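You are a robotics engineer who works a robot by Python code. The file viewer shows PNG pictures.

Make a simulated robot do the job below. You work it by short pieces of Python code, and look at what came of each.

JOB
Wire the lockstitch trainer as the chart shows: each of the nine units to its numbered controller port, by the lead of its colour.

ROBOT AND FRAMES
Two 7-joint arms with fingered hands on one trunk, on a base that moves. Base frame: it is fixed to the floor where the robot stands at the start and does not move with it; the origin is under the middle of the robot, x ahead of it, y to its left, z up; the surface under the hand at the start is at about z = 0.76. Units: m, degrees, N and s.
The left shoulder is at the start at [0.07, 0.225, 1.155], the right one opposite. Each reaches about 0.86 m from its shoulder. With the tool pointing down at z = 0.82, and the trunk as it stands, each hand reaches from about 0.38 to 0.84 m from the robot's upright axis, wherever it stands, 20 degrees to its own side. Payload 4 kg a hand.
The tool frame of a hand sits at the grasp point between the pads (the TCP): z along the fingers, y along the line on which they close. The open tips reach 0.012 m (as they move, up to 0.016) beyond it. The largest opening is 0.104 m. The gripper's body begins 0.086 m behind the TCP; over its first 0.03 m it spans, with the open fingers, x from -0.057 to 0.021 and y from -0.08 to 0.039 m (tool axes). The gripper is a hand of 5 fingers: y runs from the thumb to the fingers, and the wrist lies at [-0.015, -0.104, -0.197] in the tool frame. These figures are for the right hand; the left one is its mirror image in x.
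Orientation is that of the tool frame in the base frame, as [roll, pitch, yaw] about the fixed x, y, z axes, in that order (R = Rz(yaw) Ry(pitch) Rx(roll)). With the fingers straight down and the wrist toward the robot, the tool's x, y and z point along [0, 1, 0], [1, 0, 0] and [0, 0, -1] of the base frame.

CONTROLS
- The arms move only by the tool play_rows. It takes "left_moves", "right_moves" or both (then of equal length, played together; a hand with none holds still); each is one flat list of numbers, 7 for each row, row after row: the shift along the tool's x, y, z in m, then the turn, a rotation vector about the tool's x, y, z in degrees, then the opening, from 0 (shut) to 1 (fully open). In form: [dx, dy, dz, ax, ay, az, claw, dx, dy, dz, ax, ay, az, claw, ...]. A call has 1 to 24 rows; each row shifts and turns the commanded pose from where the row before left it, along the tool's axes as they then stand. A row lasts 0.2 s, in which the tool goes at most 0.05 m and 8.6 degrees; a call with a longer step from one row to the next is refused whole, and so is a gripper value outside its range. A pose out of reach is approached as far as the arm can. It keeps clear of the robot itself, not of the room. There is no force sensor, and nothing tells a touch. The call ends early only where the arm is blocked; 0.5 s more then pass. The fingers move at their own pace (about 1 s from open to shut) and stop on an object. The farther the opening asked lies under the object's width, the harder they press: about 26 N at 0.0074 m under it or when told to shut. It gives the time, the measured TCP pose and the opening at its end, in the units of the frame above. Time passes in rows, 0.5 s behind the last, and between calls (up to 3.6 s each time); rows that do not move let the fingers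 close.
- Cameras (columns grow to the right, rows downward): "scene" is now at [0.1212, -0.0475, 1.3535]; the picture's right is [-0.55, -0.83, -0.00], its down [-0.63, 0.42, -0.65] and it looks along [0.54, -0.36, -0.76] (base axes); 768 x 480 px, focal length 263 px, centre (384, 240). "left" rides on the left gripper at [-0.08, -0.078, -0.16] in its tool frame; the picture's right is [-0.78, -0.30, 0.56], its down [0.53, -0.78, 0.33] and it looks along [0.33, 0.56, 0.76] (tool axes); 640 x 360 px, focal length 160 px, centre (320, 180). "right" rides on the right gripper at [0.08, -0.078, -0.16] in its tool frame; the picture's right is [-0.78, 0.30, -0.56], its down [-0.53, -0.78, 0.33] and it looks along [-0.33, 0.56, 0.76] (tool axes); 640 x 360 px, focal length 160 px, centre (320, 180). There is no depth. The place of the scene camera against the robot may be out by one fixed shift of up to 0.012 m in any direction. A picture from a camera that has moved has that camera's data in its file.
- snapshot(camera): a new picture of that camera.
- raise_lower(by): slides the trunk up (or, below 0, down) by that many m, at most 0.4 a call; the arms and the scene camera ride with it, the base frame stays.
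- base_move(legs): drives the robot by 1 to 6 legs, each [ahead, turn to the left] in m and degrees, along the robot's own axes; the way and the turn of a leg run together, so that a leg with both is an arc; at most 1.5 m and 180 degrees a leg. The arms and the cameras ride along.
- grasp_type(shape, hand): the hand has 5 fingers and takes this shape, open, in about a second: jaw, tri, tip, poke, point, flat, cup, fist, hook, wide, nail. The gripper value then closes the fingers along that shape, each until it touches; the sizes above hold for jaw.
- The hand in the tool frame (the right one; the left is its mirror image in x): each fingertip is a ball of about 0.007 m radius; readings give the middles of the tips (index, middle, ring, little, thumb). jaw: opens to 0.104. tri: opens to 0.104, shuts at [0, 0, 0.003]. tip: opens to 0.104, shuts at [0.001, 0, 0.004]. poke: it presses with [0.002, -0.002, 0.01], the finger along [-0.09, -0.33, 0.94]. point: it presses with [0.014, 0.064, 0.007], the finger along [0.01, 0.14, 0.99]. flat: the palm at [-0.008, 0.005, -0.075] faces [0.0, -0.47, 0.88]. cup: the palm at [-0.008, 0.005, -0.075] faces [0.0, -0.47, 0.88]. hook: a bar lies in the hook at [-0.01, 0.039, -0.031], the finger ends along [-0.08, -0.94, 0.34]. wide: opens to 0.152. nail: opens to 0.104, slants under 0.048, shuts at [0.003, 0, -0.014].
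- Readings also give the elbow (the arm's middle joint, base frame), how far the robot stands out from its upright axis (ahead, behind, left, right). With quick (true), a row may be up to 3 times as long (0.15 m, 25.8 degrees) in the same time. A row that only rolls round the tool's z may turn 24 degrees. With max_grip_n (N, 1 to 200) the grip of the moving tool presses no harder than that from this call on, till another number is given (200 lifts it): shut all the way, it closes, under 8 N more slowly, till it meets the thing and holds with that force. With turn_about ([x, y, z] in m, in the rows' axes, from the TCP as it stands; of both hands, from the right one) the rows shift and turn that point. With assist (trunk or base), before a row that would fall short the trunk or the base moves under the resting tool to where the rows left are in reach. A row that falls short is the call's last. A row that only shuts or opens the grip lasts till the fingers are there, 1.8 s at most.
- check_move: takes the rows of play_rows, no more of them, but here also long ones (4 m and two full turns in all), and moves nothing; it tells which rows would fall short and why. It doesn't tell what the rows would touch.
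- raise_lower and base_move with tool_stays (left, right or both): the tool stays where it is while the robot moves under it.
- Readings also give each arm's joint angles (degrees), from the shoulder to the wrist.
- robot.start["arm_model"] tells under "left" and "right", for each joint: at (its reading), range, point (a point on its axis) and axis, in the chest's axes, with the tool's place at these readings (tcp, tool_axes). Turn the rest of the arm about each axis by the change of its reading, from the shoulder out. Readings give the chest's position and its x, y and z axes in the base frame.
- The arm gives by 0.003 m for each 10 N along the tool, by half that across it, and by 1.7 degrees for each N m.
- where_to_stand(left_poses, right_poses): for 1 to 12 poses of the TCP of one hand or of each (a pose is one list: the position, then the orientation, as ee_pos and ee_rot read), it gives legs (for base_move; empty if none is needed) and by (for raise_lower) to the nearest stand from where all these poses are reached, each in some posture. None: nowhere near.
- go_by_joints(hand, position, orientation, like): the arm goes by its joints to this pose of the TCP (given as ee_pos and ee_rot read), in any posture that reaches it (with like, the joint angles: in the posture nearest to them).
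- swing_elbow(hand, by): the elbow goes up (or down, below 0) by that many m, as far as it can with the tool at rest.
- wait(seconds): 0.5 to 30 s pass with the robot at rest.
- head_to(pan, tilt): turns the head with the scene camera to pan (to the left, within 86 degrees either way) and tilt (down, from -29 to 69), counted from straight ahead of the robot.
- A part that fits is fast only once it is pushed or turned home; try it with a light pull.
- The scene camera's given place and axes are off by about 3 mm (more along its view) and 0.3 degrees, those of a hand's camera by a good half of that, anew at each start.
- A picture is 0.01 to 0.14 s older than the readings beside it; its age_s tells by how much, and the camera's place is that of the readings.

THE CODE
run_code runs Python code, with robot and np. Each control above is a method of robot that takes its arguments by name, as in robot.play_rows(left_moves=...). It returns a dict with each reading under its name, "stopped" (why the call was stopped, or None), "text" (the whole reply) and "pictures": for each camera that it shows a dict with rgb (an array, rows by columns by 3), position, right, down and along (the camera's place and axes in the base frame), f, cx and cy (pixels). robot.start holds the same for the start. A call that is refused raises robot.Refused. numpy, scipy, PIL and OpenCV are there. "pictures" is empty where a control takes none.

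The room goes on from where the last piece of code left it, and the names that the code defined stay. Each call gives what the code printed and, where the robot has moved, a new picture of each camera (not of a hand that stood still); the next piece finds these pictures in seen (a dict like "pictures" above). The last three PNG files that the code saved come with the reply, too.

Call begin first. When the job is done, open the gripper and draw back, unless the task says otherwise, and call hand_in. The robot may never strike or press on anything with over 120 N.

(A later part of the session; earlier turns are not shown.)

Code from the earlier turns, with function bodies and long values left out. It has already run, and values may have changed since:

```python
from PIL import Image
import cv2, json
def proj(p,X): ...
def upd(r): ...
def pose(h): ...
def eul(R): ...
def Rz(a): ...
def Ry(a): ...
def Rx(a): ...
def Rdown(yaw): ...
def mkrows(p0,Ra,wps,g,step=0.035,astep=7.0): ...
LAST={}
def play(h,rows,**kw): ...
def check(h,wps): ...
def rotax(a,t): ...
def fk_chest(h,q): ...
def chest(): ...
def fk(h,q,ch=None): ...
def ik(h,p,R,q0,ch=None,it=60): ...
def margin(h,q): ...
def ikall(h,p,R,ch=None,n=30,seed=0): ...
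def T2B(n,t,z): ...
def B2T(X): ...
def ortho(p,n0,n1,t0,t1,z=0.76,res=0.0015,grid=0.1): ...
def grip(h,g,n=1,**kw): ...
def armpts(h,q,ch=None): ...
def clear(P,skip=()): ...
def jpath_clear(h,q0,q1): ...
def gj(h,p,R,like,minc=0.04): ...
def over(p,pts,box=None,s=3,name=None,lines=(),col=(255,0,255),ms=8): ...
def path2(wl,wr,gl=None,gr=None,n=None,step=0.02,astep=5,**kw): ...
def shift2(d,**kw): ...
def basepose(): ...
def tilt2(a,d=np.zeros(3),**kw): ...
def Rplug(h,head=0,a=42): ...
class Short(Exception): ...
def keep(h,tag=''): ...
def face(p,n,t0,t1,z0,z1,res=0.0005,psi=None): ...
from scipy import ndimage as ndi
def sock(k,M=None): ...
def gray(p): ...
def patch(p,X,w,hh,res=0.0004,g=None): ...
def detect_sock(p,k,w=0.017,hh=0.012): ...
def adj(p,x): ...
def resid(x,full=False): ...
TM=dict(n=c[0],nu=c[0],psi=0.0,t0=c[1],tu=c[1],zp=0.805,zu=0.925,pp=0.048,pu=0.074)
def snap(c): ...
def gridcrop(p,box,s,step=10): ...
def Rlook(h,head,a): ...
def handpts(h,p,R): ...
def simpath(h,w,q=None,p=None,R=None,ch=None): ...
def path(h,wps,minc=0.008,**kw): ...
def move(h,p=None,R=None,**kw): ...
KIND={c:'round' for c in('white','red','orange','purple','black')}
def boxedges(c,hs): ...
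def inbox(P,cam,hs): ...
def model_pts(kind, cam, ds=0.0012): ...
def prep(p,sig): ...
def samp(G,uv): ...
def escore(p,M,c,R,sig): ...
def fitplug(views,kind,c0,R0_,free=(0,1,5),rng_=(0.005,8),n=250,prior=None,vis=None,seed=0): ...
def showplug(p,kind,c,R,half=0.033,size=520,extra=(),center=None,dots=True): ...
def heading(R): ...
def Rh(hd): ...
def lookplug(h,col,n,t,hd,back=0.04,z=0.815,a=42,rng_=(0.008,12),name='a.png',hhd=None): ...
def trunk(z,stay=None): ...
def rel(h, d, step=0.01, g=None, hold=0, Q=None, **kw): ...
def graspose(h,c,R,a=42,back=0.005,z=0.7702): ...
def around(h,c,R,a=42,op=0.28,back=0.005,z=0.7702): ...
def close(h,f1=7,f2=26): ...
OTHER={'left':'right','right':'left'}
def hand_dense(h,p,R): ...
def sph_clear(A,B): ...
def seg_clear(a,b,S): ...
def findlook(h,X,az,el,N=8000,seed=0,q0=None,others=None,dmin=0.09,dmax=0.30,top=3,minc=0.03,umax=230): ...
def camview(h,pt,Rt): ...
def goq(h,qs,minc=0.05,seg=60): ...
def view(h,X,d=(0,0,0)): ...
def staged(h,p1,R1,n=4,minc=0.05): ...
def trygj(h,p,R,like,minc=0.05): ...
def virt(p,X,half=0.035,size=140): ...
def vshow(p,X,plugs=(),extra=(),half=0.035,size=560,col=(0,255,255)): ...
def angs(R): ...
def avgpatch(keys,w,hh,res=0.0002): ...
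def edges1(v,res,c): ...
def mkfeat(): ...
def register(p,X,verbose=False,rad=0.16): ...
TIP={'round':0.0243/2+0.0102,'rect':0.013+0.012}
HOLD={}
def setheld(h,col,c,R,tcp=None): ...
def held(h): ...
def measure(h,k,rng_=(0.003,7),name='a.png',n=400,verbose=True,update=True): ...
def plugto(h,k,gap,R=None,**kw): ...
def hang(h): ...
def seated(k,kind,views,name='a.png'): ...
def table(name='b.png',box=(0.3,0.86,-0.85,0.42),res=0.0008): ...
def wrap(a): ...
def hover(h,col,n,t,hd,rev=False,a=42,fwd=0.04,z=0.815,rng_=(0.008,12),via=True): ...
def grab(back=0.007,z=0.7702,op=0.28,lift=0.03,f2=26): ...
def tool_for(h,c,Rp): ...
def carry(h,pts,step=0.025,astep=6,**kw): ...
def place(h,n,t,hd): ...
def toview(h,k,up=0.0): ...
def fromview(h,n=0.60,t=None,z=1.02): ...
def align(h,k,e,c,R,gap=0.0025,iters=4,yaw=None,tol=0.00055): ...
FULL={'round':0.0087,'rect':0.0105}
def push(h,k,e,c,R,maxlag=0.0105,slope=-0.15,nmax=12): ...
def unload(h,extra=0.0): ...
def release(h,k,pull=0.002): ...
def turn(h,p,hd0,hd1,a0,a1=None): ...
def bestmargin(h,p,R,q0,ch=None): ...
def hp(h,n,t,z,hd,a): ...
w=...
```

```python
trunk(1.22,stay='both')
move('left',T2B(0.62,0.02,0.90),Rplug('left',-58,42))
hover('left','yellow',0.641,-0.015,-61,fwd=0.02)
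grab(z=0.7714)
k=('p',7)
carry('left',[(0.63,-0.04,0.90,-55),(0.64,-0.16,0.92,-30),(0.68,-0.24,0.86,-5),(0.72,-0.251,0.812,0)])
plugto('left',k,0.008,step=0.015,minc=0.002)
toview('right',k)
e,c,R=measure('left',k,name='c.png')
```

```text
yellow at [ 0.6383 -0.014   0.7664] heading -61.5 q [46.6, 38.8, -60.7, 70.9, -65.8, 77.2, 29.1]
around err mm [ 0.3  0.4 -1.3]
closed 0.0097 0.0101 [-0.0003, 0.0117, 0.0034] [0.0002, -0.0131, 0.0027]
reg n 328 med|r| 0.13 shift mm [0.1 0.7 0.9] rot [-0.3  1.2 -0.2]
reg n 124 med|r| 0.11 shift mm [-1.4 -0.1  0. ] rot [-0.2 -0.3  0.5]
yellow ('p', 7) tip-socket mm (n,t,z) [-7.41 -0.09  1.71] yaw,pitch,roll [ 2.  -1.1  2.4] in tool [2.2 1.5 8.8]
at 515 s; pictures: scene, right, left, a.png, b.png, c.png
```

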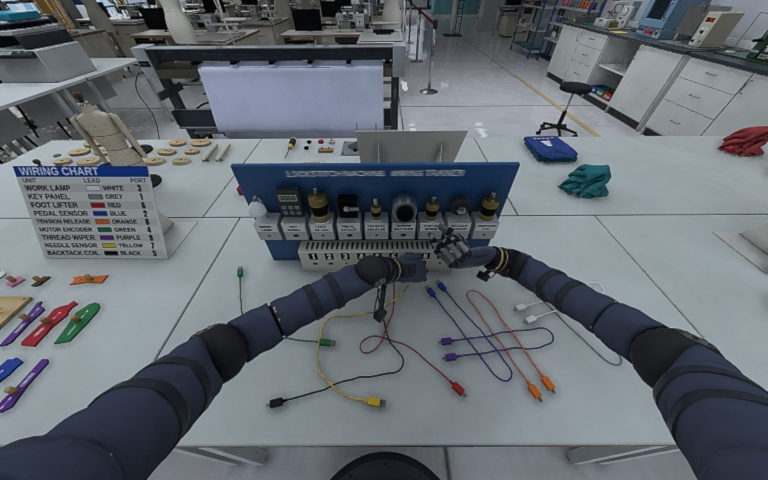

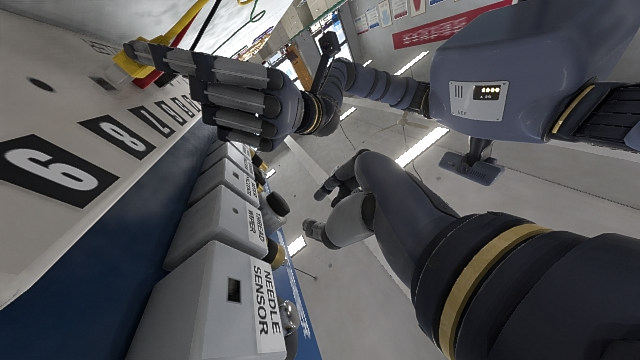

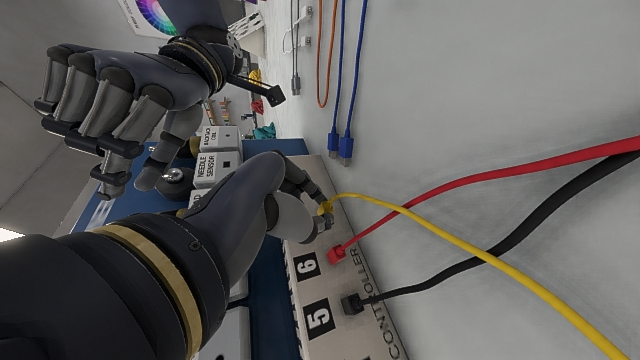

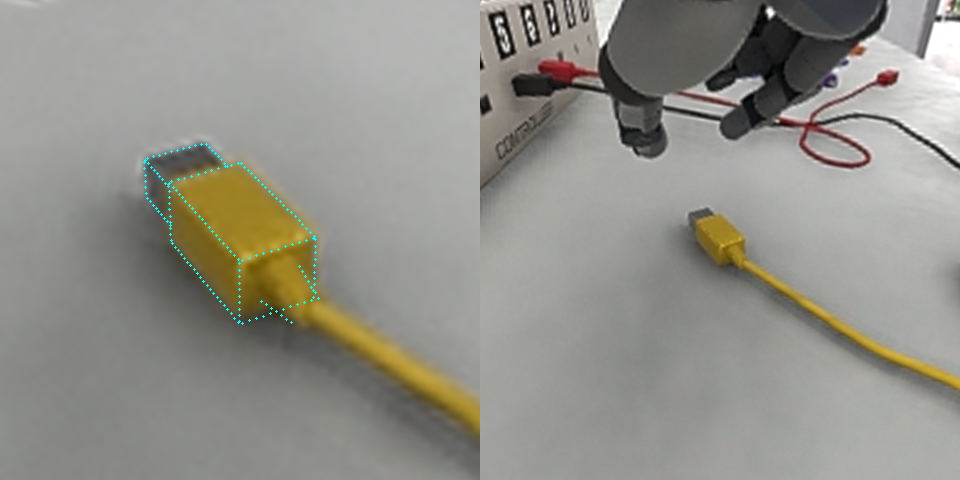

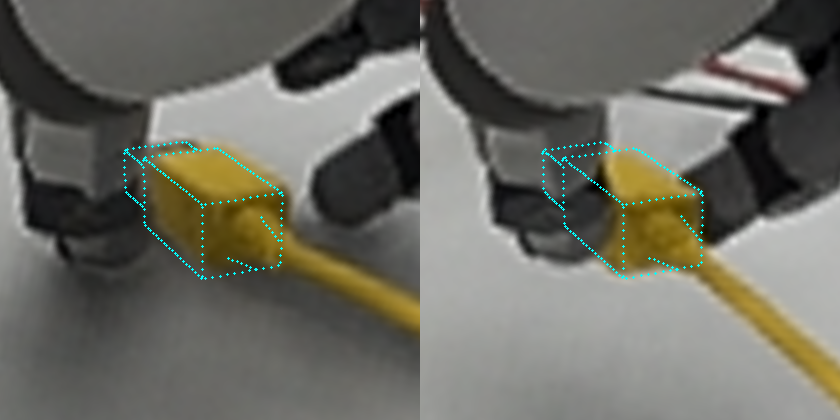

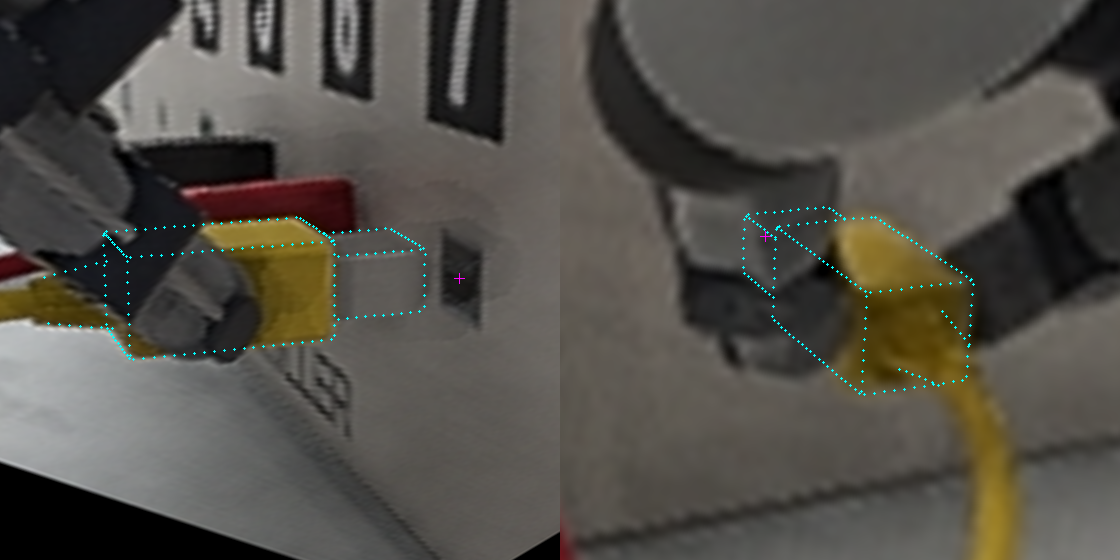

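```python
FULL['rect']=0.0107
e,c,R=align('left',k,e,c,R,yaw=-0.5)
e,c,R,ok=push('left',k,e,c,R);print(ok)
```

```text
yellow ('p', 7) tip-socket mm (n,t,z) [-3.22 -1.97  0.46] yaw,pitch,roll [-1.8 -0.2  1.3] in tool [2.6 0.3 7.6]
yellow ('p', 7) tip-socket mm (n,t,z) [-2.24  0.81 -0.24] yaw,pitch,roll [-0.8  0.5  2. ] in tool [3.  0.8 9.4]
yellow ('p', 7) tip-socket mm (n,t,z) [-2.22 -0.41  0.02] yaw,pitch,roll [-1.3 -0.3  1.4] in tool [2.5 0.4 8.1]
yellow ('p', 7) tip-socket mm (n,t,z) [1.53 0.22 0.7 ] yaw,pitch,roll [-0.8  0.1 -0.4] in tool [3.3 1.  8.1]
    cmd 3.0 lag 1.5
yellow ('p', 7) tip-socket mm (n,t,z) [3.   0.11 0.33] yaw,pitch,roll [-0.4 -0.5  1.5] in tool [1.5 1.2 8.2]
    cmd 5.0 lag 2.0
yellow ('p', 7) tip-socket mm (n,t,z) [ 5.68 -1.07  0.56] yaw,pitch,roll [-2.  -0.8  1.2] in tool [2.4 0.7 8.5]
    cmd 8.0 lag 2.3
yellow ('p', 7) tip-socket mm (n,t,z) [ 6.03 -0.9   0.71] yaw,pitch,roll [-0.7 -0.7  0.5] in tool [1.2 1.4 6.4]
    cmd 11.0 lag 5.0
yellow ('p', 7) tip-socket mm (n,t,z) [ 7.03 -1.25  0.44] yaw,pitch,roll [-0.9 -1.2  0.6] in tool [1.4 1.3 7.2]
    cmd 14.0 lag 7.0
yellow ('p', 7) tip-socket mm (n,t,z) [ 8.44 -1.42  0.64] yaw,pitch,roll [-1.1 -1.1  1.1] in tool [ 0.2 -0.3  7.1]
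    cmd 17.0 lag 8.6
yellow ('p', 7) tip-socket mm (n,t,z) [11.08 -0.31  0.76] yaw,pitch,roll [-0.1 -2.2  0.8] in tool [ 0.5 -0.3  6.6]
    cmd 20.0 lag 8.9
yellow ('p', 7) tip-socket mm (n,t,z) [13.04 -0.26  0.67] yaw,pitch,roll [ 0.4 -1.4  1.2] in tool [0.6 0.1 7. ]
    cmd 23.0 lag 10.0
True
at 526 s; pictures: scene, left, a.png, b.png
```

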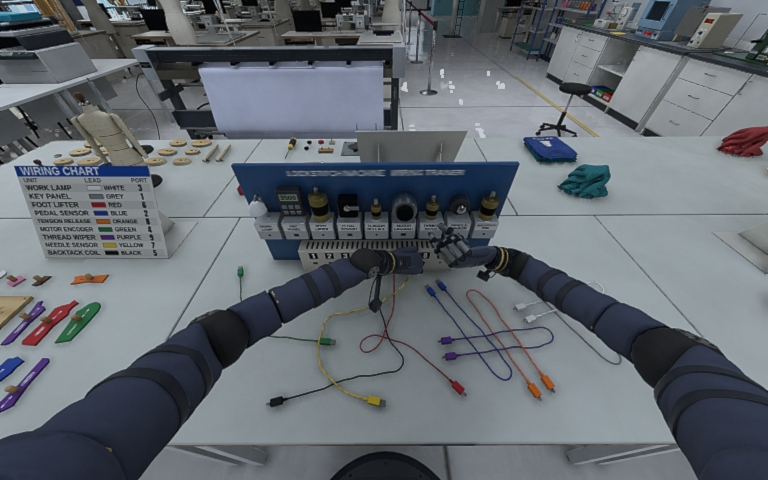

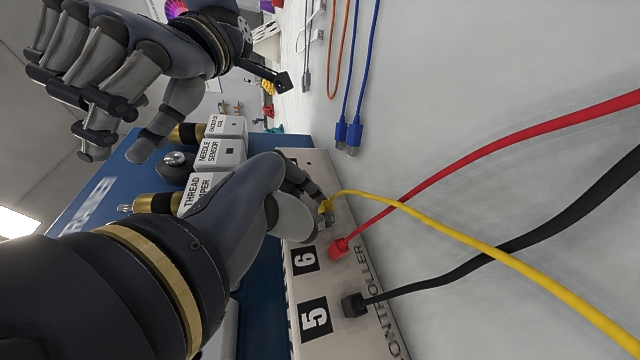

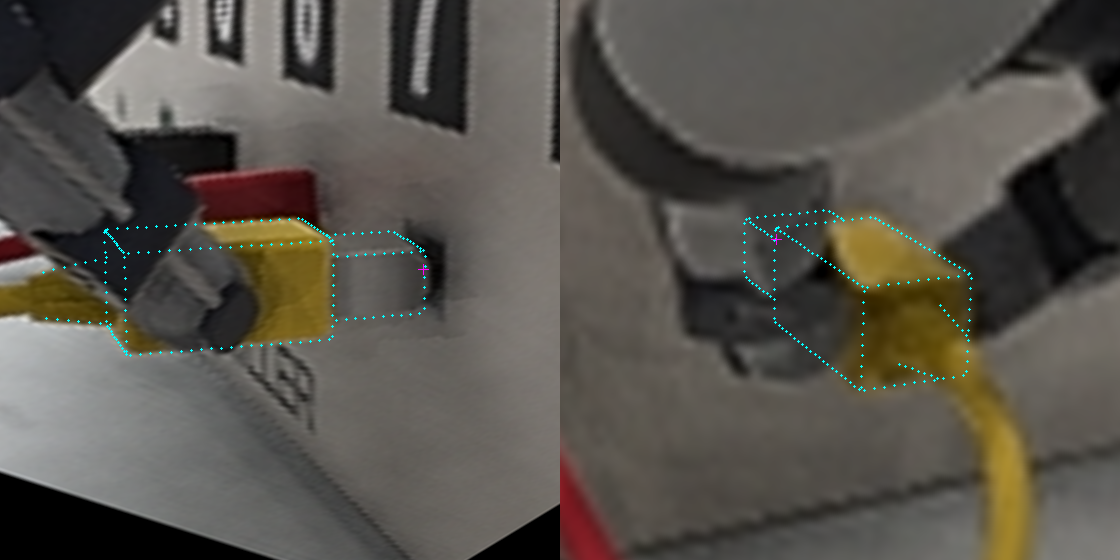

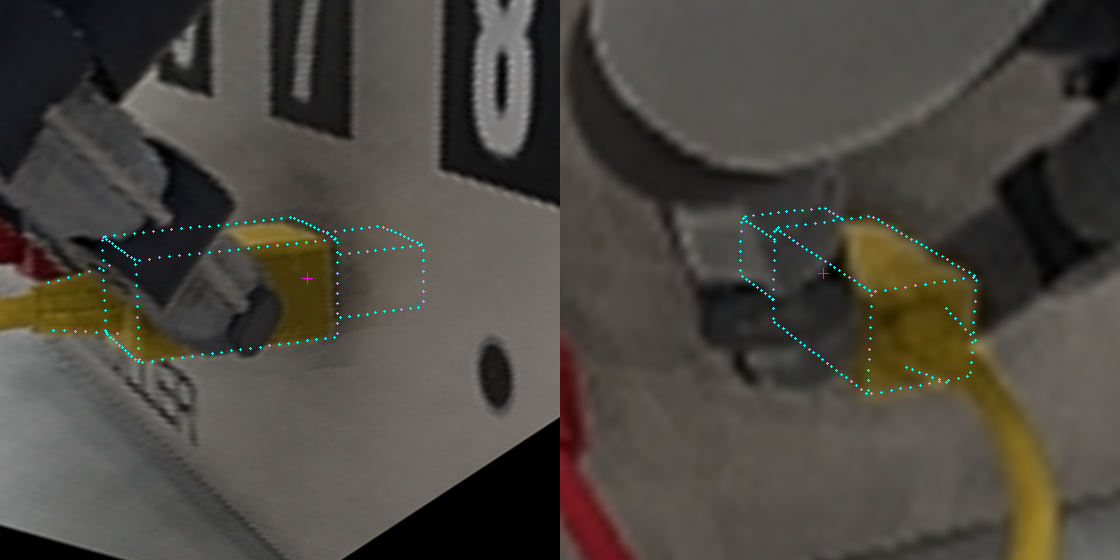

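```python
_fit=fitplug
def visf(p,P): return B2T(P)[:,0]<TM['n']+0.0012
def fitplug(views,kind,c0,R0_,**kw):
    if B2T(c0)[2]>0.79 and B2T(c0)[0]>0.755 and -0.49<B2T(c0)[1]<0.18: kw.setdefault('vis',visf)
    return _fit(views,kind,c0,R0_,**kw)
release('left',k)
move('left',T2B(0.64,-0.1,0.93))
view('right',sock(k),(-0.08,-0.2,0.08))
ps=table('b.png',(0.3,0.86,-0.5,0.42))
```

```text
yellow ('p', 7) tip-socket mm (n,t,z) [12.1   1.49  0.22] yaw,pitch,roll [ 2.1 -0.1 -0.1] in tool [2.5 0.4 8.9]
('p', 7) seated: gap mm -0.5 [ 0.2 -0. ] [ 0.3  0.  -1.2]
at 535 s; pictures: scene, right, left, c.png, b.png
```

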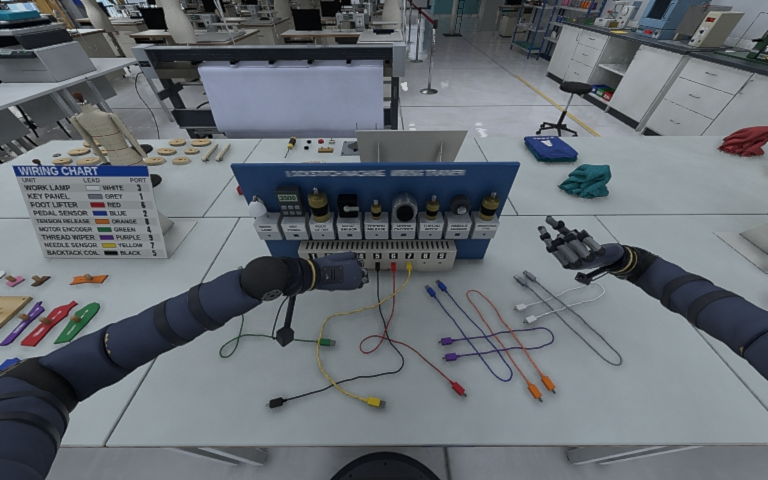

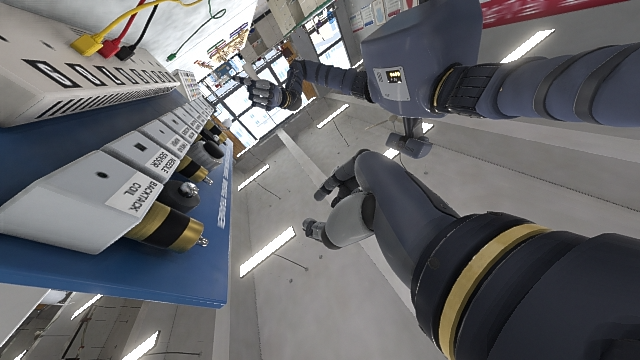

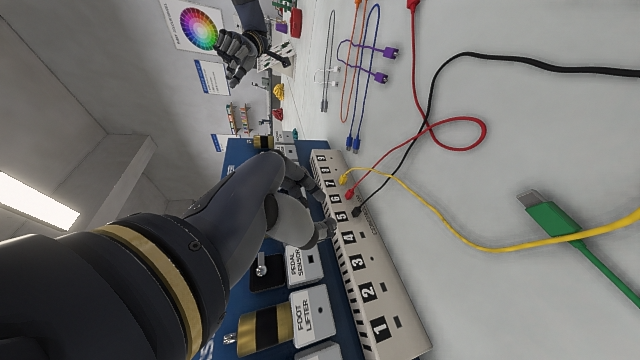

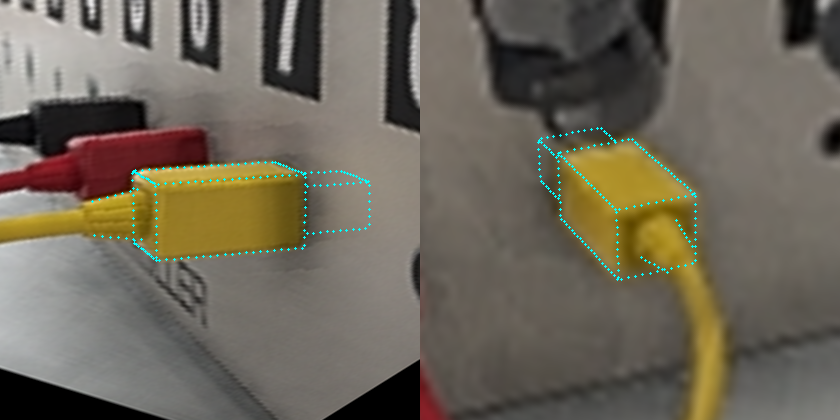

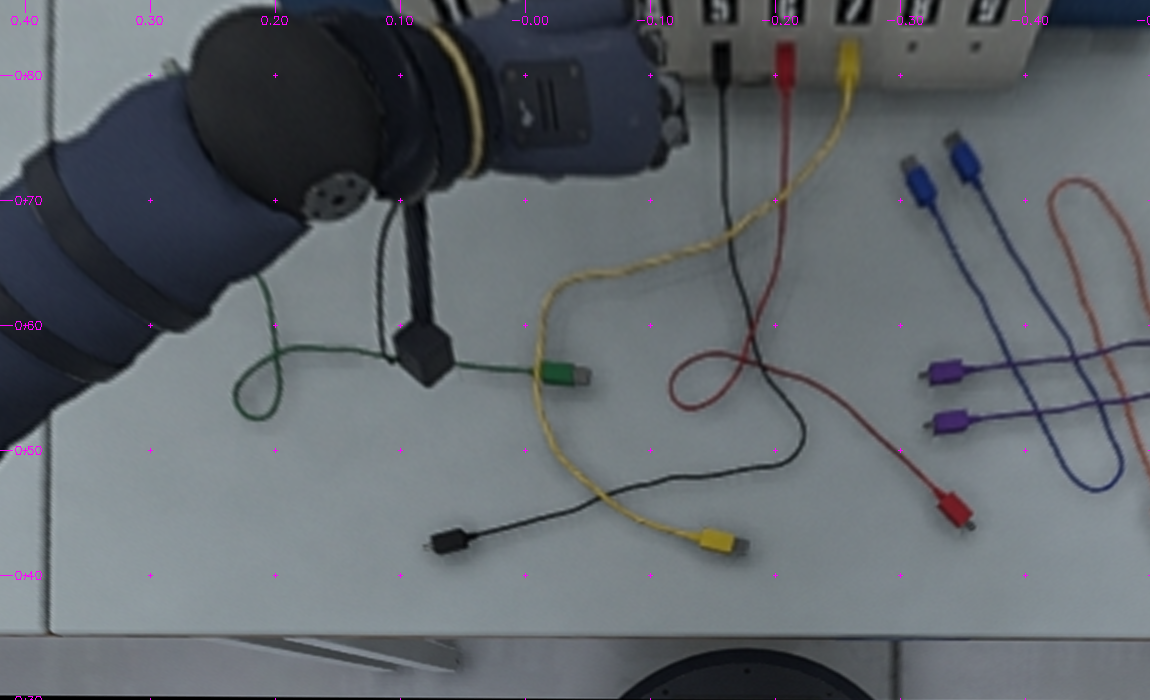

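```python
move('right',T2B(0.60,-0.58,1.05),Rplug('right',25,50))
trunk(1.34,stay='both')
move('left',T2B(0.47,-0.12,0.90),Rplug('left',-90,25))
hover('left','yellow',0.424,-0.15,-98,a=25,fwd=0.01,via=False)
grab(f2=16,back=0.004,z=0.7716)
w=[hp('left',0.45,-0.16,0.95,-98,20),hp('left',0.45,-0.26,1.0,-100,15),hp('left',0.41,-0.31,0.9,-105,20),hp('left',0.40,-0.30,0.82,-105,25)]
print(simpath('left',w)[:3],check('left',w)[:200])
```

```text
yellow at [ 0.4233 -0.1501  0.7664] heading -103.5 q [50.8, 22.0, -99.1, 83.6, -79.0, 69.5, 37.5]
around err mm [ 0.7 -0.3  0. ]
closed 0.005 0.0098 [-0.0016, 0.0129, 0.0036] [0.0002, -0.0105, 0.0032]
(array([  50.6964,   -2.0137, -100.9497,   67.1498,  -78.6308,   71.9097,   40.215 ]), np.float64(8.933258573099855e-05), np.float64(19.969575302928803)) every row is in reach
left fingertips at the last pose, as now bent (base frame): [[0.24, -0.423, 0.815], [0.264, -0.42, 0.877], [0.258, -0.429, 0.89], [0.254, -0.437, 0.899], [0.26, -0.438, 0.816]]
at 550 s; pictures: scene, right, left, a.png, b.png
```

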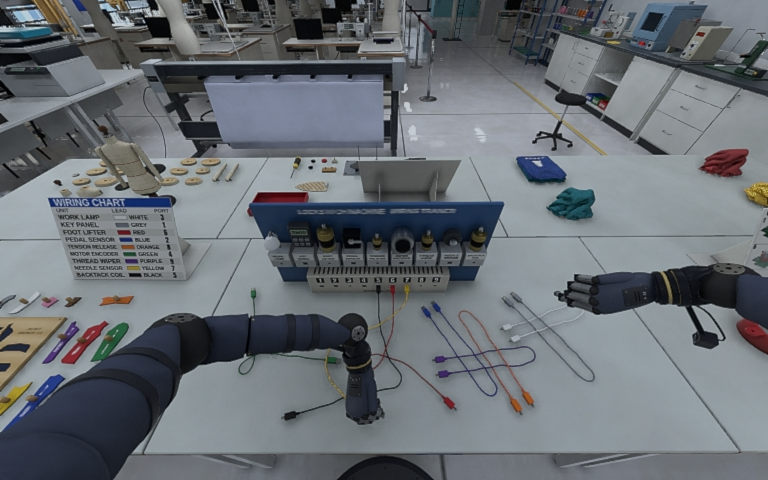

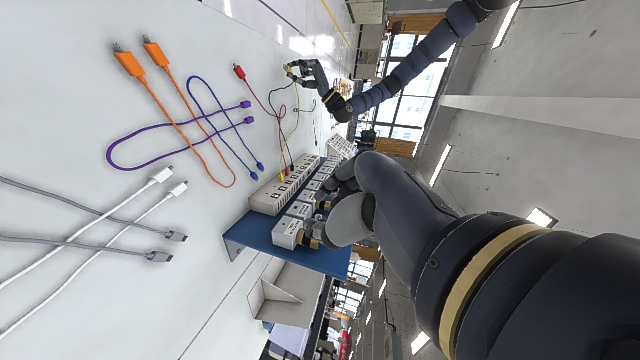

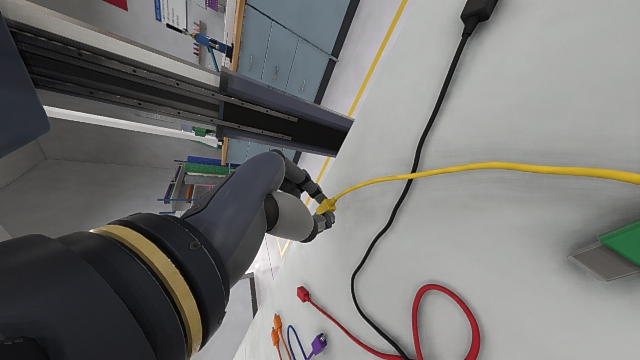

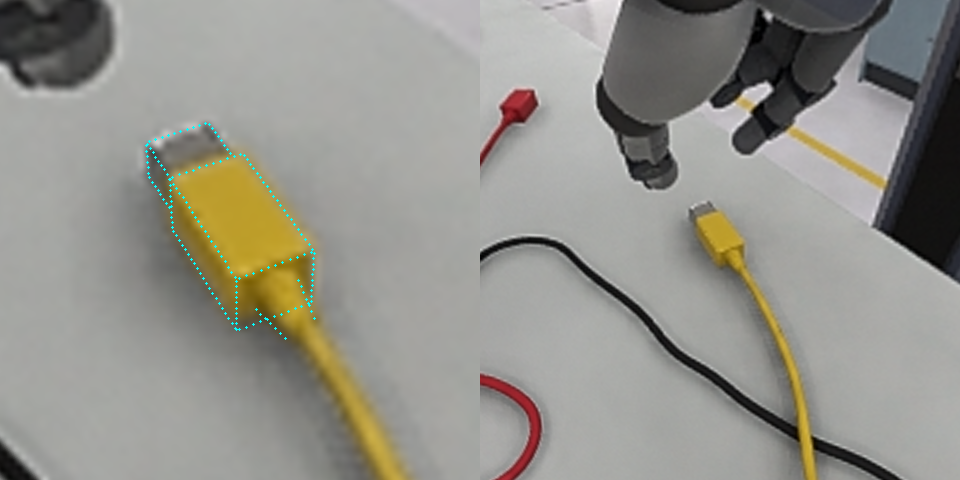

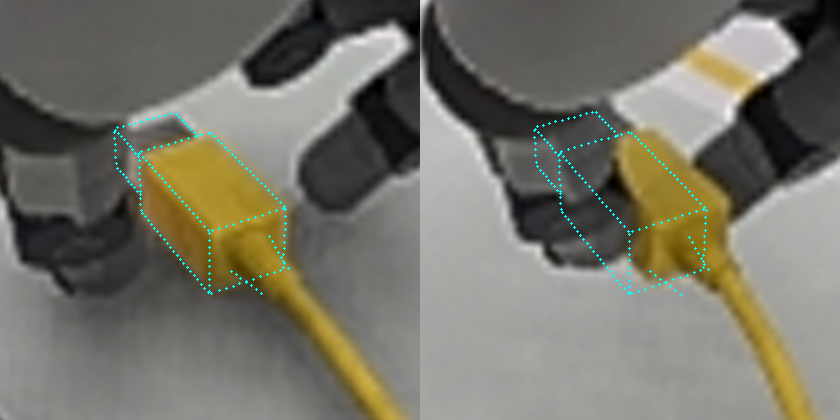

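```python
path('left',w,step=0.025,astep=6)
place('left',0.40,-0.30,-105)
move('left',T2B(0.50,0.15,0.98),Rplug('left',-60,25))
ps=table('c.png',(0.3,0.86,-0.5,0.42))
```

```text
at 564 s; pictures: scene, left, c.png
```

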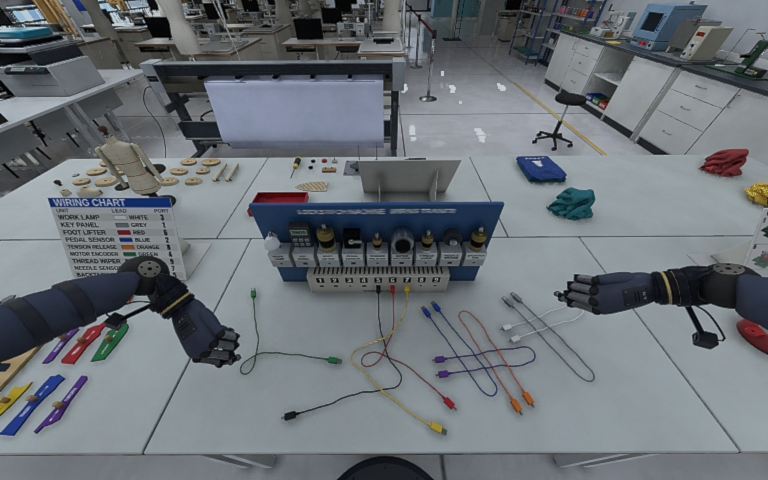

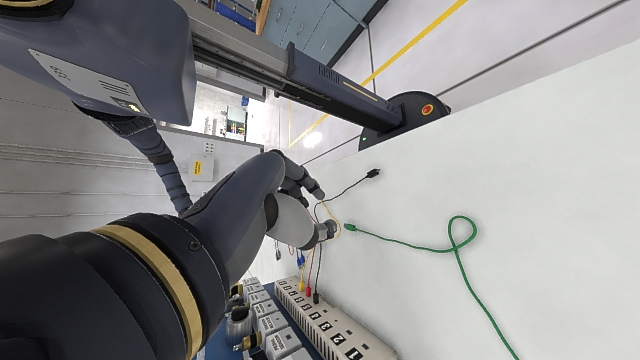

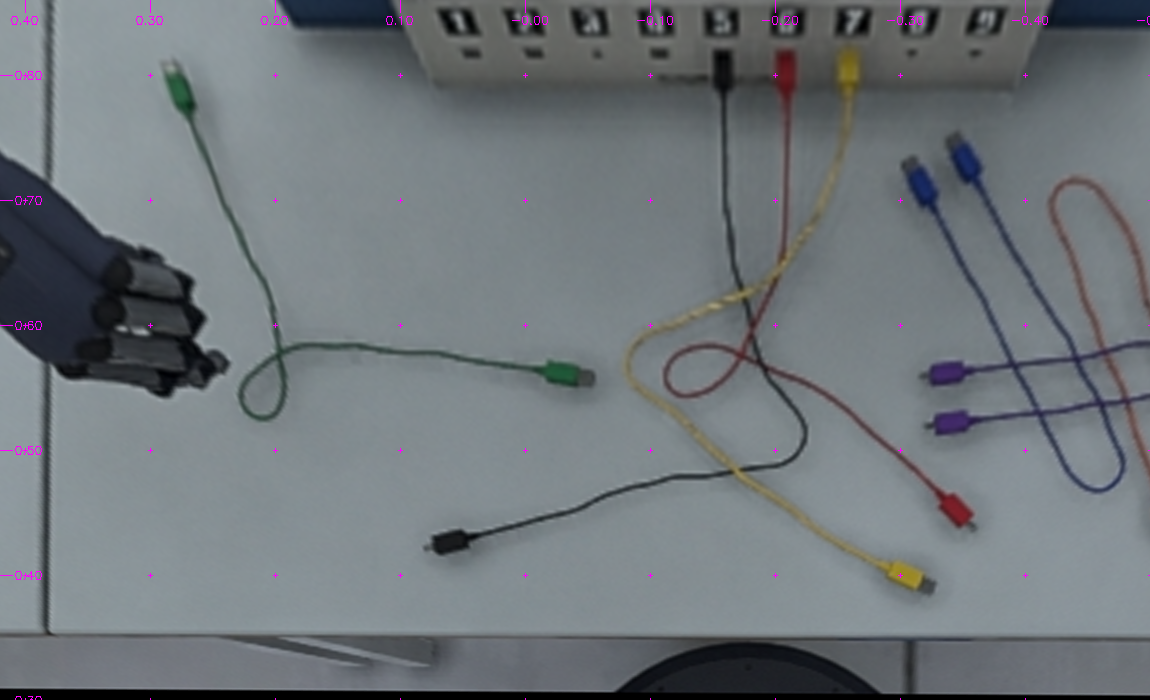

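```python
def grab(back=0.007,z=0.7715,op=0.28,lift=0.03,f2=26,yo=-0.0003):
    h,col,c,Rp,rev,a,pic=LAST['hov'];hh=wrap(heading(Rp)+(180 if rev else 0));d=Rh(hh)[:,0]
    if rev: back=0.002
    Rt=Rplug(h,hh,a);p=np.r_[(c-d*back)[:2],z]+Rt[:,1]*yo
    move(h,p+[0,0,0.03],Rt,g=op,step=0.02)
    e=p+[0,0,0.03]-pose(h)[0];rel(h,e*0.6+[0,0,-0.022],step=0.012)
    e=p+[0,0,0.008]-pose(h)[0];rel(h,e*0.5+[0,0,-0.008],step=0.004)
    print('around err mm',np.round(B2T(pose(h)[0]-p)*1000,1))
    p0=snap(h);close(h,f2=f2);setheld(h,col,c,Rp,(p,Rt))
    rel(h,[0,0,lift],step=0.008);p1=snap(h);c1,R1=held(h)
    im=np.hstack([vshow(pic,c,[(KIND[col],c,Rp)],size=360),vshow(p0,c,[(KIND[col],c,Rp)],size=360),vshow(p1,c1,[(KIND[col],c1,R1)],size=360)])
    Image.fromarray(im).save('a.png')
trunk(1.26,stay='both')
move('left',T2B(0.56,0.0,0.90),Rplug('left',-95,42))
hover('left','green',0.557,-0.028,-98,fwd=0.01,via=False)
grab()
k=('p',4)
carry('left',[(0.57,-0.04,0.83,-80),(0.63,-0.08,0.84,-40),(0.69,-0.10,0.83,-5),(0.72,-0.107,0.812,0)])
plugto('left',k,0.008,step=0.015,minc=0.002)
toview('right',k,up=0.015)
e,c,R=measure('left',k,name='c.png')
```

```text
green at [ 0.5579 -0.0241  0.7664] heading -100.0 q [52.6, 34.2, -79.1, 67.9, -65.9, 92.8, 4.7]
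around err mm [ 1.3 -1.5 -0.1]
closed 0.0104 0.0088 [-0.0009, 0.0118, 0.0041] [-0.0001, -0.0122, 0.0022]
reg n 312 med|r| 0.14 shift mm [-0.4 -0.1 -0.3] rot [-0.   1.2 -0.3]
reg n 185 med|r| 0.11 shift mm [ 1.3 -1.1 -0.1] rot [0.  0.9 0.3]
green ('p', 4) tip-socket mm (n,t,z) [-7.93  3.37  0.64] yaw,pitch,roll [3.5 0.6 0.7] in tool [2.  1.  8.9]
at 583 s; pictures: scene, right, left, a.png, c.png
```

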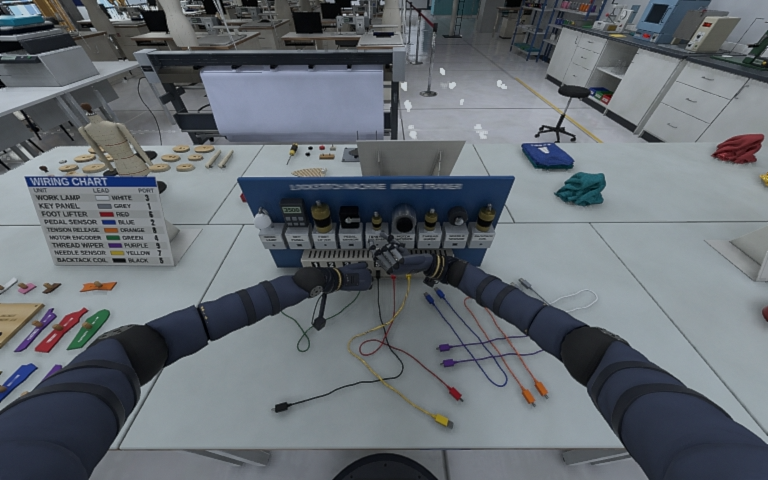

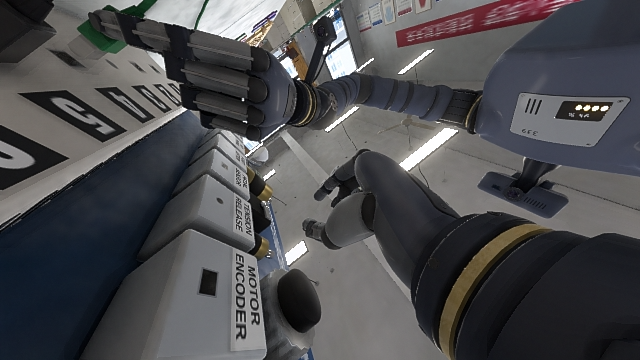

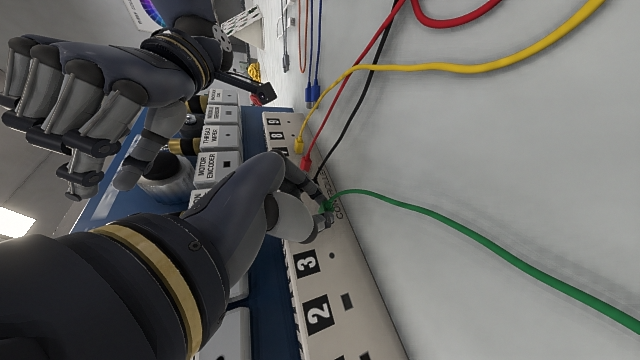

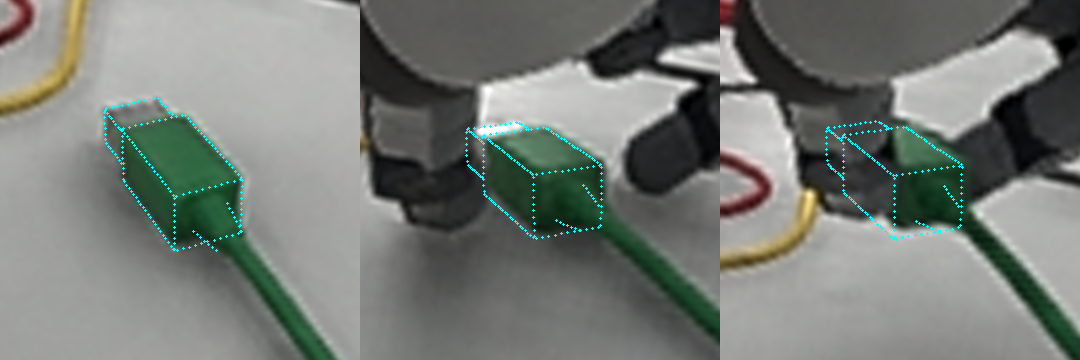

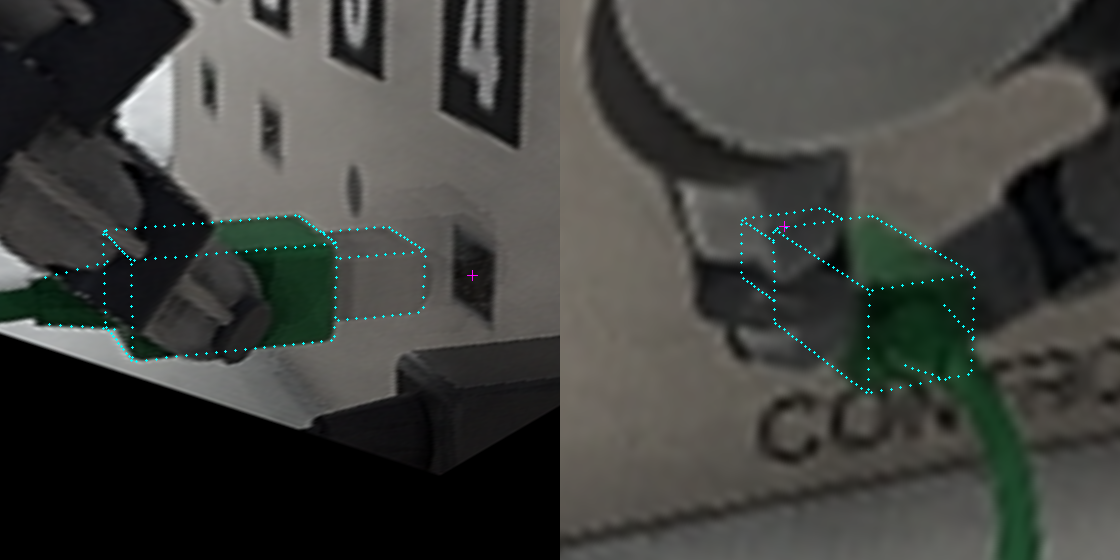

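```python
e,c,R=align('left',k,e,c,R,yaw=-0.5)
e,c,R,ok=push('left',k,e,c,R);print(ok)
if ok: release('left',k)
```

```text
green ('p', 4) tip-socket mm (n,t,z) [-2.55 -0.5  -0.35] yaw,pitch,roll [-0.9 -0.   3.1] in tool [ 1.5 -0.6  9.9]
green ('p', 4) tip-socket mm (n,t,z) [-3.29  6.24 -3.2 ] yaw,pitch,roll [ 8.8  3.2 -1.3] in tool [ 0.9 -2.3 10.4]
green ('p', 4) tip-socket mm (n,t,z) [-2.43  2.5   0.61] yaw,pitch,roll [6.7 1.3 2.5] in tool [ 0.7 -3.6 10.9]
green ('p', 4) tip-socket mm (n,t,z) [-2.93  1.85 -0.98] yaw,pitch,roll [6.7 2.8 5.7] in tool [ 1.  -3.9  8.7]
green ('p', 4) tip-socket mm (n,t,z) [ 0.52  0.96 -0.57] yaw,pitch,roll [4.  0.8 2. ] in tool [ 0.8 -2.9  9.5]
    cmd 2.6 lag 2.1
green ('p', 4) tip-socket mm (n,t,z) [ 0.15  0.35 -0.03] yaw,pitch,roll [7.  0.  0.1] in tool [ 0.4 -4.2  8.1]
    cmd 4.6 lag 4.4
no progress
False
at 589 s; pictures: scene, left, a.png, b.png
```

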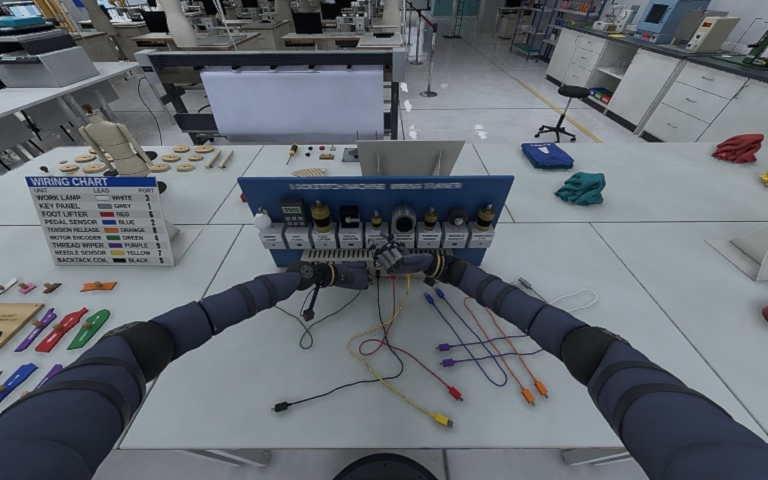

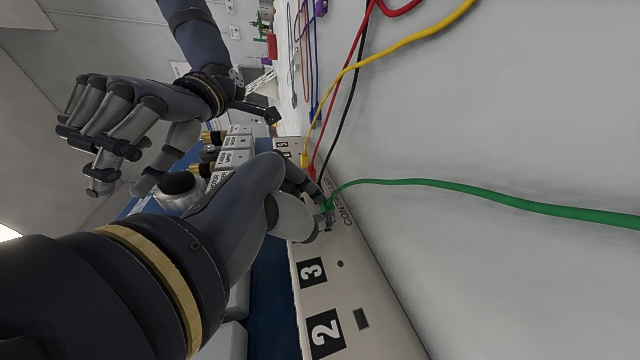

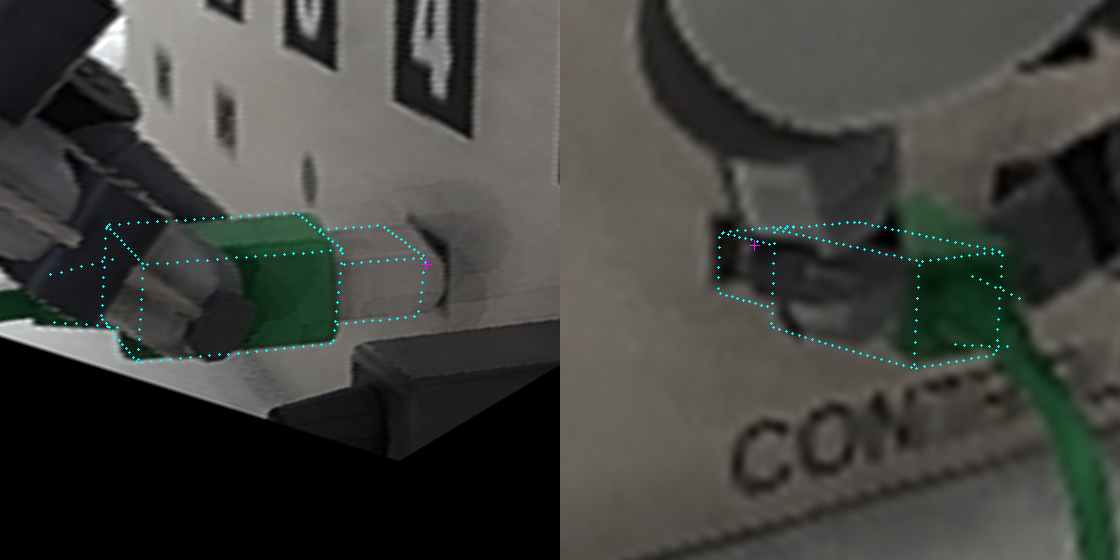

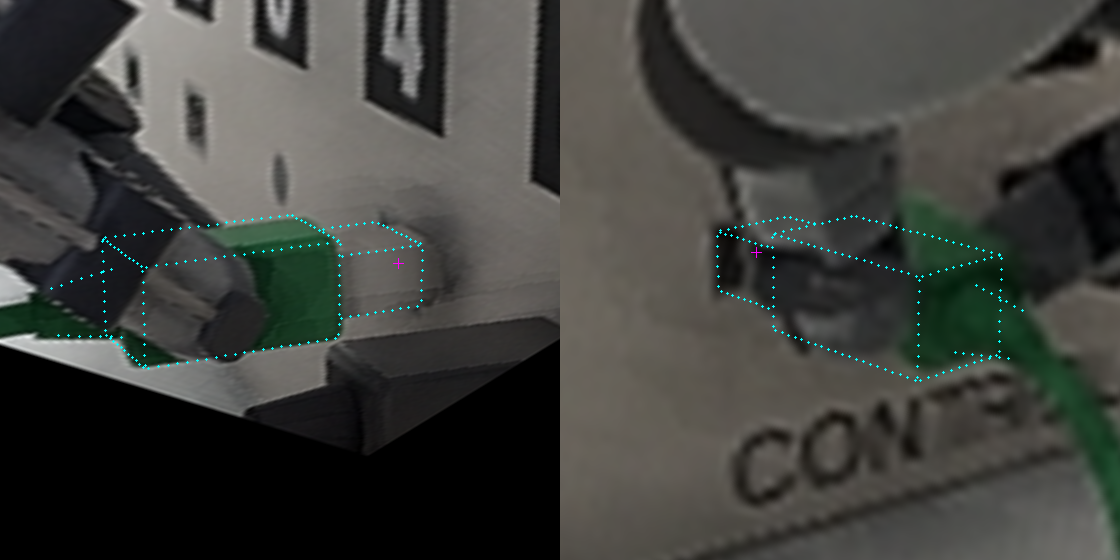

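```python
rel('left',T2B(-0.014,0,0),step=0.004)
print(hang('left'))
move('left',None,Rplug('left',-2),minc=0.0,astep=4)
HUE={'red':(1,-.5,-.5),'green':(-.7,.75,-.05),'blue':(-.6,-.25,.85),'yellow':(.5,.3,-.8),'orange':(.75,-.1,-.65),'purple':(.1,-.7,.65)}
CUR={'col':None}
def prep(p,sig):
    col=CUR['col'];key='G%.1f%s'%(sig,col)
    if key not in p:
        f=p['rgb'].astype(np.float32);I=np.sqrt(f+4)*16
        if col in HUE:
            hv=np.array(HUE[col]);hv=hv-hv.mean();hv/=np.linalg.norm(hv);ch=(f-f.mean(2,keepdims=True))/(f.mean(2,keepdims=True)+12)
            al=ch@hv;off=np.linalg.norm(ch-al[...,None]*hv,axis=2);pr_=np.clip((al-0.8*off-0.05)/0.55,0,1)
            I=np.dstack([I*0.7,pr_*130])
        n=I.shape[2]
        p[key]=(np.stack([ndi.gaussian_filter(I[...,c],sig,order=(0,1)) for c in range(n)],-1)*sig,np.stack([ndi.gaussian_filter(I[...,c],sig,order=(1,0)) for c in range(n)],-1)*sig)
    return p[key]
def fingers(h):
    pt,Rt=pose(h);S_=[]
    for pts in([(0,-0.0125,0.003,0.009),(0,-0.025,-0.016,0.012),(0,-0.035,-0.05,0.018)],[(0,0.0125,0.004,0.008),(0,0.024,-0.010,0.0085),(0,0.036,-0.035,0.009)]):
        for A,B in zip(pts[:-1],pts[1:]):
            for s_ in np.linspace(0,1,6): x=np.array(A)+(np.array(B)-A)*s_;S_.append(np.r_[pt+Rt@x[:3],x[3]])
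    return np.array(S_)
def mkvis(F):
    def v(p,P):
        d=p['position']-P;d/=np.linalg.norm(d,axis=1)[:,None];w=F[None,:,:3]-P[:,None];s_=np.clip((w*d[:,None]).sum(2),0.002,None)
        return (np.linalg.norm(w-s_[...,None]*d[:,None],axis=2)>F[None,:,3]).all(1)&visf(p,P)
    return v
def vshow(p,X,plugs=(),extra=(),half=0.035,size=560,col=(0,255,255),vis=None):
    v=virt(p,X,half,size);im=np.ascontiguousarray(v['rgb']);mx=np.percentile(im,98)
    if mx<200: im=np.clip(im*(200/mx),0,255).astype(np.uint8)
    for kind,c,R in plugs:
        M=model_pts(kind,R.T@(v['position']-c));P=M[:,:3]@R.T+c
        if vis: P=P[vis(v,P)]
        for x in proj(v,P): cv2.circle(im,(int(x[0]),int(x[1])),1,col,-1)
    for Y in extra:
        x=proj(v,Y);cv2.drawMarker(im,(int(x[0]),int(x[1])),(255,0,255),cv2.MARKER_CROSS,11,1)
    return im
def measure(h,k,rng_=(0.003,7),name='a.png',n=400,verbose=True,update=True,prior=14):
    o=OTHER[h];col=HOLD[h][0];kind=KIND[col];S_=sock(k);CUR['col']=col
    pa=register(snap(o),S_,verbose);pr=register(snap(h),S_,verbose);c0,Rp=held(h);vis=mkvis(fingers(h))
    c,R=_fit([virt(pa,c0,0.035,100),virt(pr,c0,0.035,70)],kind,c0,Rp,free=range(6),rng_=rng_,n=n,prior=prior,vis=vis)
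    if update: setheld(h,col,c,R)
    tip=c+R[:,0]*TIP[kind];e=B2T(tip-S_);pt,Rt=pose(h)
    print(col,k,'tip mm',np.round(e*1000,1),'ypr',angs(R),'hand',hang(h),'in tool',np.round(Rt.T@(c-pt)*1000,1))
    LAST['m']=(pa,pr,c,R)
    if name: Image.fromarray(np.hstack([vshow(p,c+R[:,0]*0.008,[(kind,c,R)],[S_],vis=vis,size=480) for p in(pa,pr)])).save(name)
    return e,c,R
def nominal(h,col):
    sx=1 if h=='left' else -1
    HOLD[h]=(col,np.array([0.002*sx,0.0003*sx,0.0088]),Rplug(h,0).T@Rh(0))
nominal('left','green')
plugto('left',k,0.006,step=0.01,minc=0.0)
for i in range(3): e,c,R=measure('left',k,verbose=False,update=False)
```

```text
[-13.   -3.8  -2.9]
green ('p', 4) tip mm [-4.9 -2.3  0.1] ypr [-4.7  1.5 11.6] hand [0.5 0.1 0.1] in tool [3.6 0.8 8.1]
green ('p', 4) tip mm [-4.9 -2.4  0.1] ypr [-5.   1.5 11.6] hand [0.5 0.1 0.1] in tool [3.6 0.8 8. ]
green ('p', 4) tip mm [-4.9 -2.4  0.1] ypr [-4.8  1.5 11.6] hand [0.5 0.1 0.1] in tool [3.6 0.9 8. ]
at 593 s; pictures: scene, left, a.png
```

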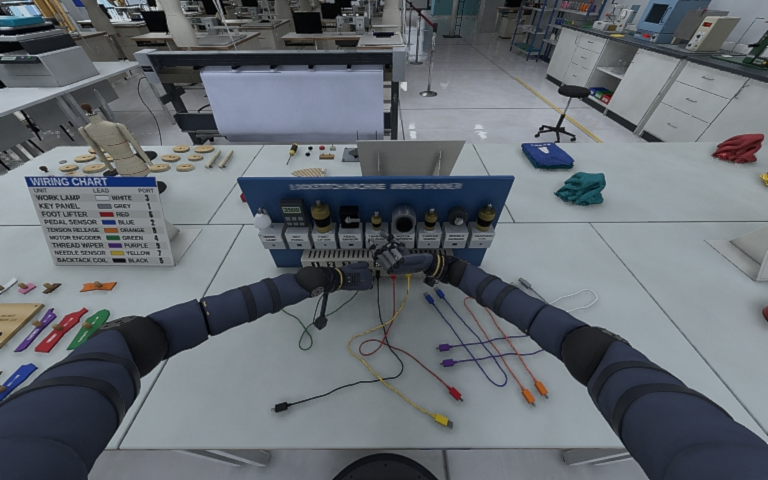

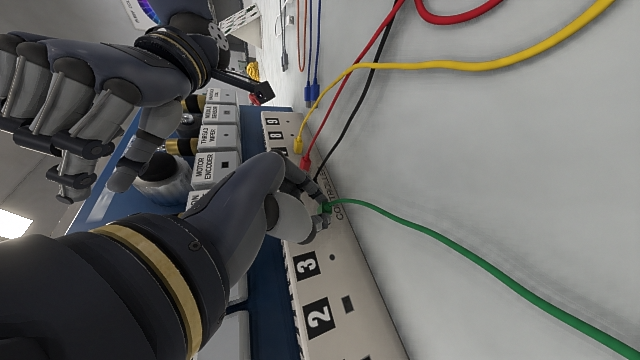

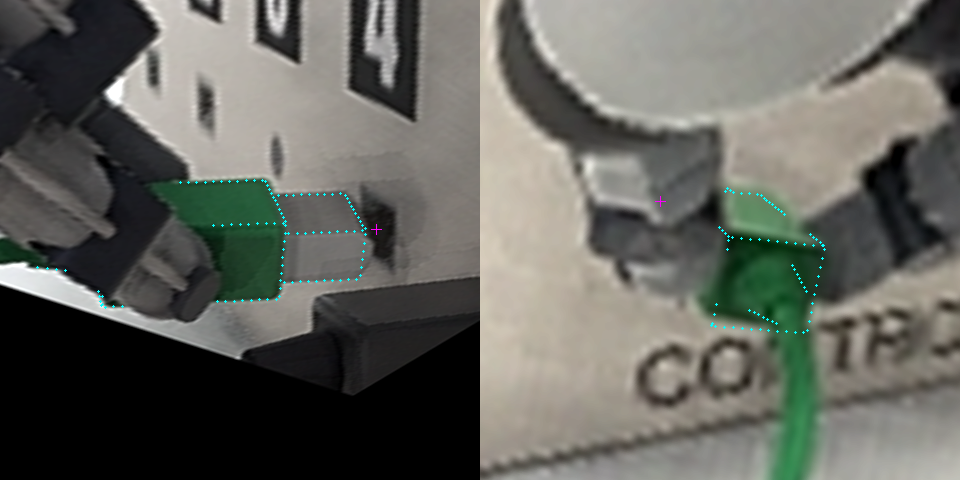

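```python
e,c,R=measure('left',k,verbose=False)
e,c,R=align('left',k,e,c,R,yaw=-0.5,gap=0.003)
```

```text
green ('p', 4) tip mm [-4.9 -2.4  0.1] ypr [-4.7  1.5 11.7] hand [0.5 0.1 0.1] in tool [3.6 0.9 8. ]
green ('p', 4) tip mm [-6.5  3.9 -2.7] ypr [ 9.   0.8 -8.2] hand [  3.9  -1.3 -10.4] in tool [0.8 0.2 7.6]
green ('p', 4) tip mm [-1.9  1.9 -0.4] ypr [ 4.5  0.2 -5.4] hand [-1.9 -1.9 -5.6] in tool [ 0.6 -0.5  7.6]
green ('p', 4) tip mm [-2.7  0.6 -0.3] ypr [ 3.1  0.1 -2.5] hand [-4.6 -2.1 -2.2] in tool [-0.4 -1.4  7.6]
green ('p', 4) tip mm [-3.1 -0.6 -0.5] ypr [ 0.7 -0.2 -1.5] hand [-6.7 -2.1 -0.7] in tool [-0.3 -1.1  7.5]
at 596 s; pictures: scene, left, a.png
```

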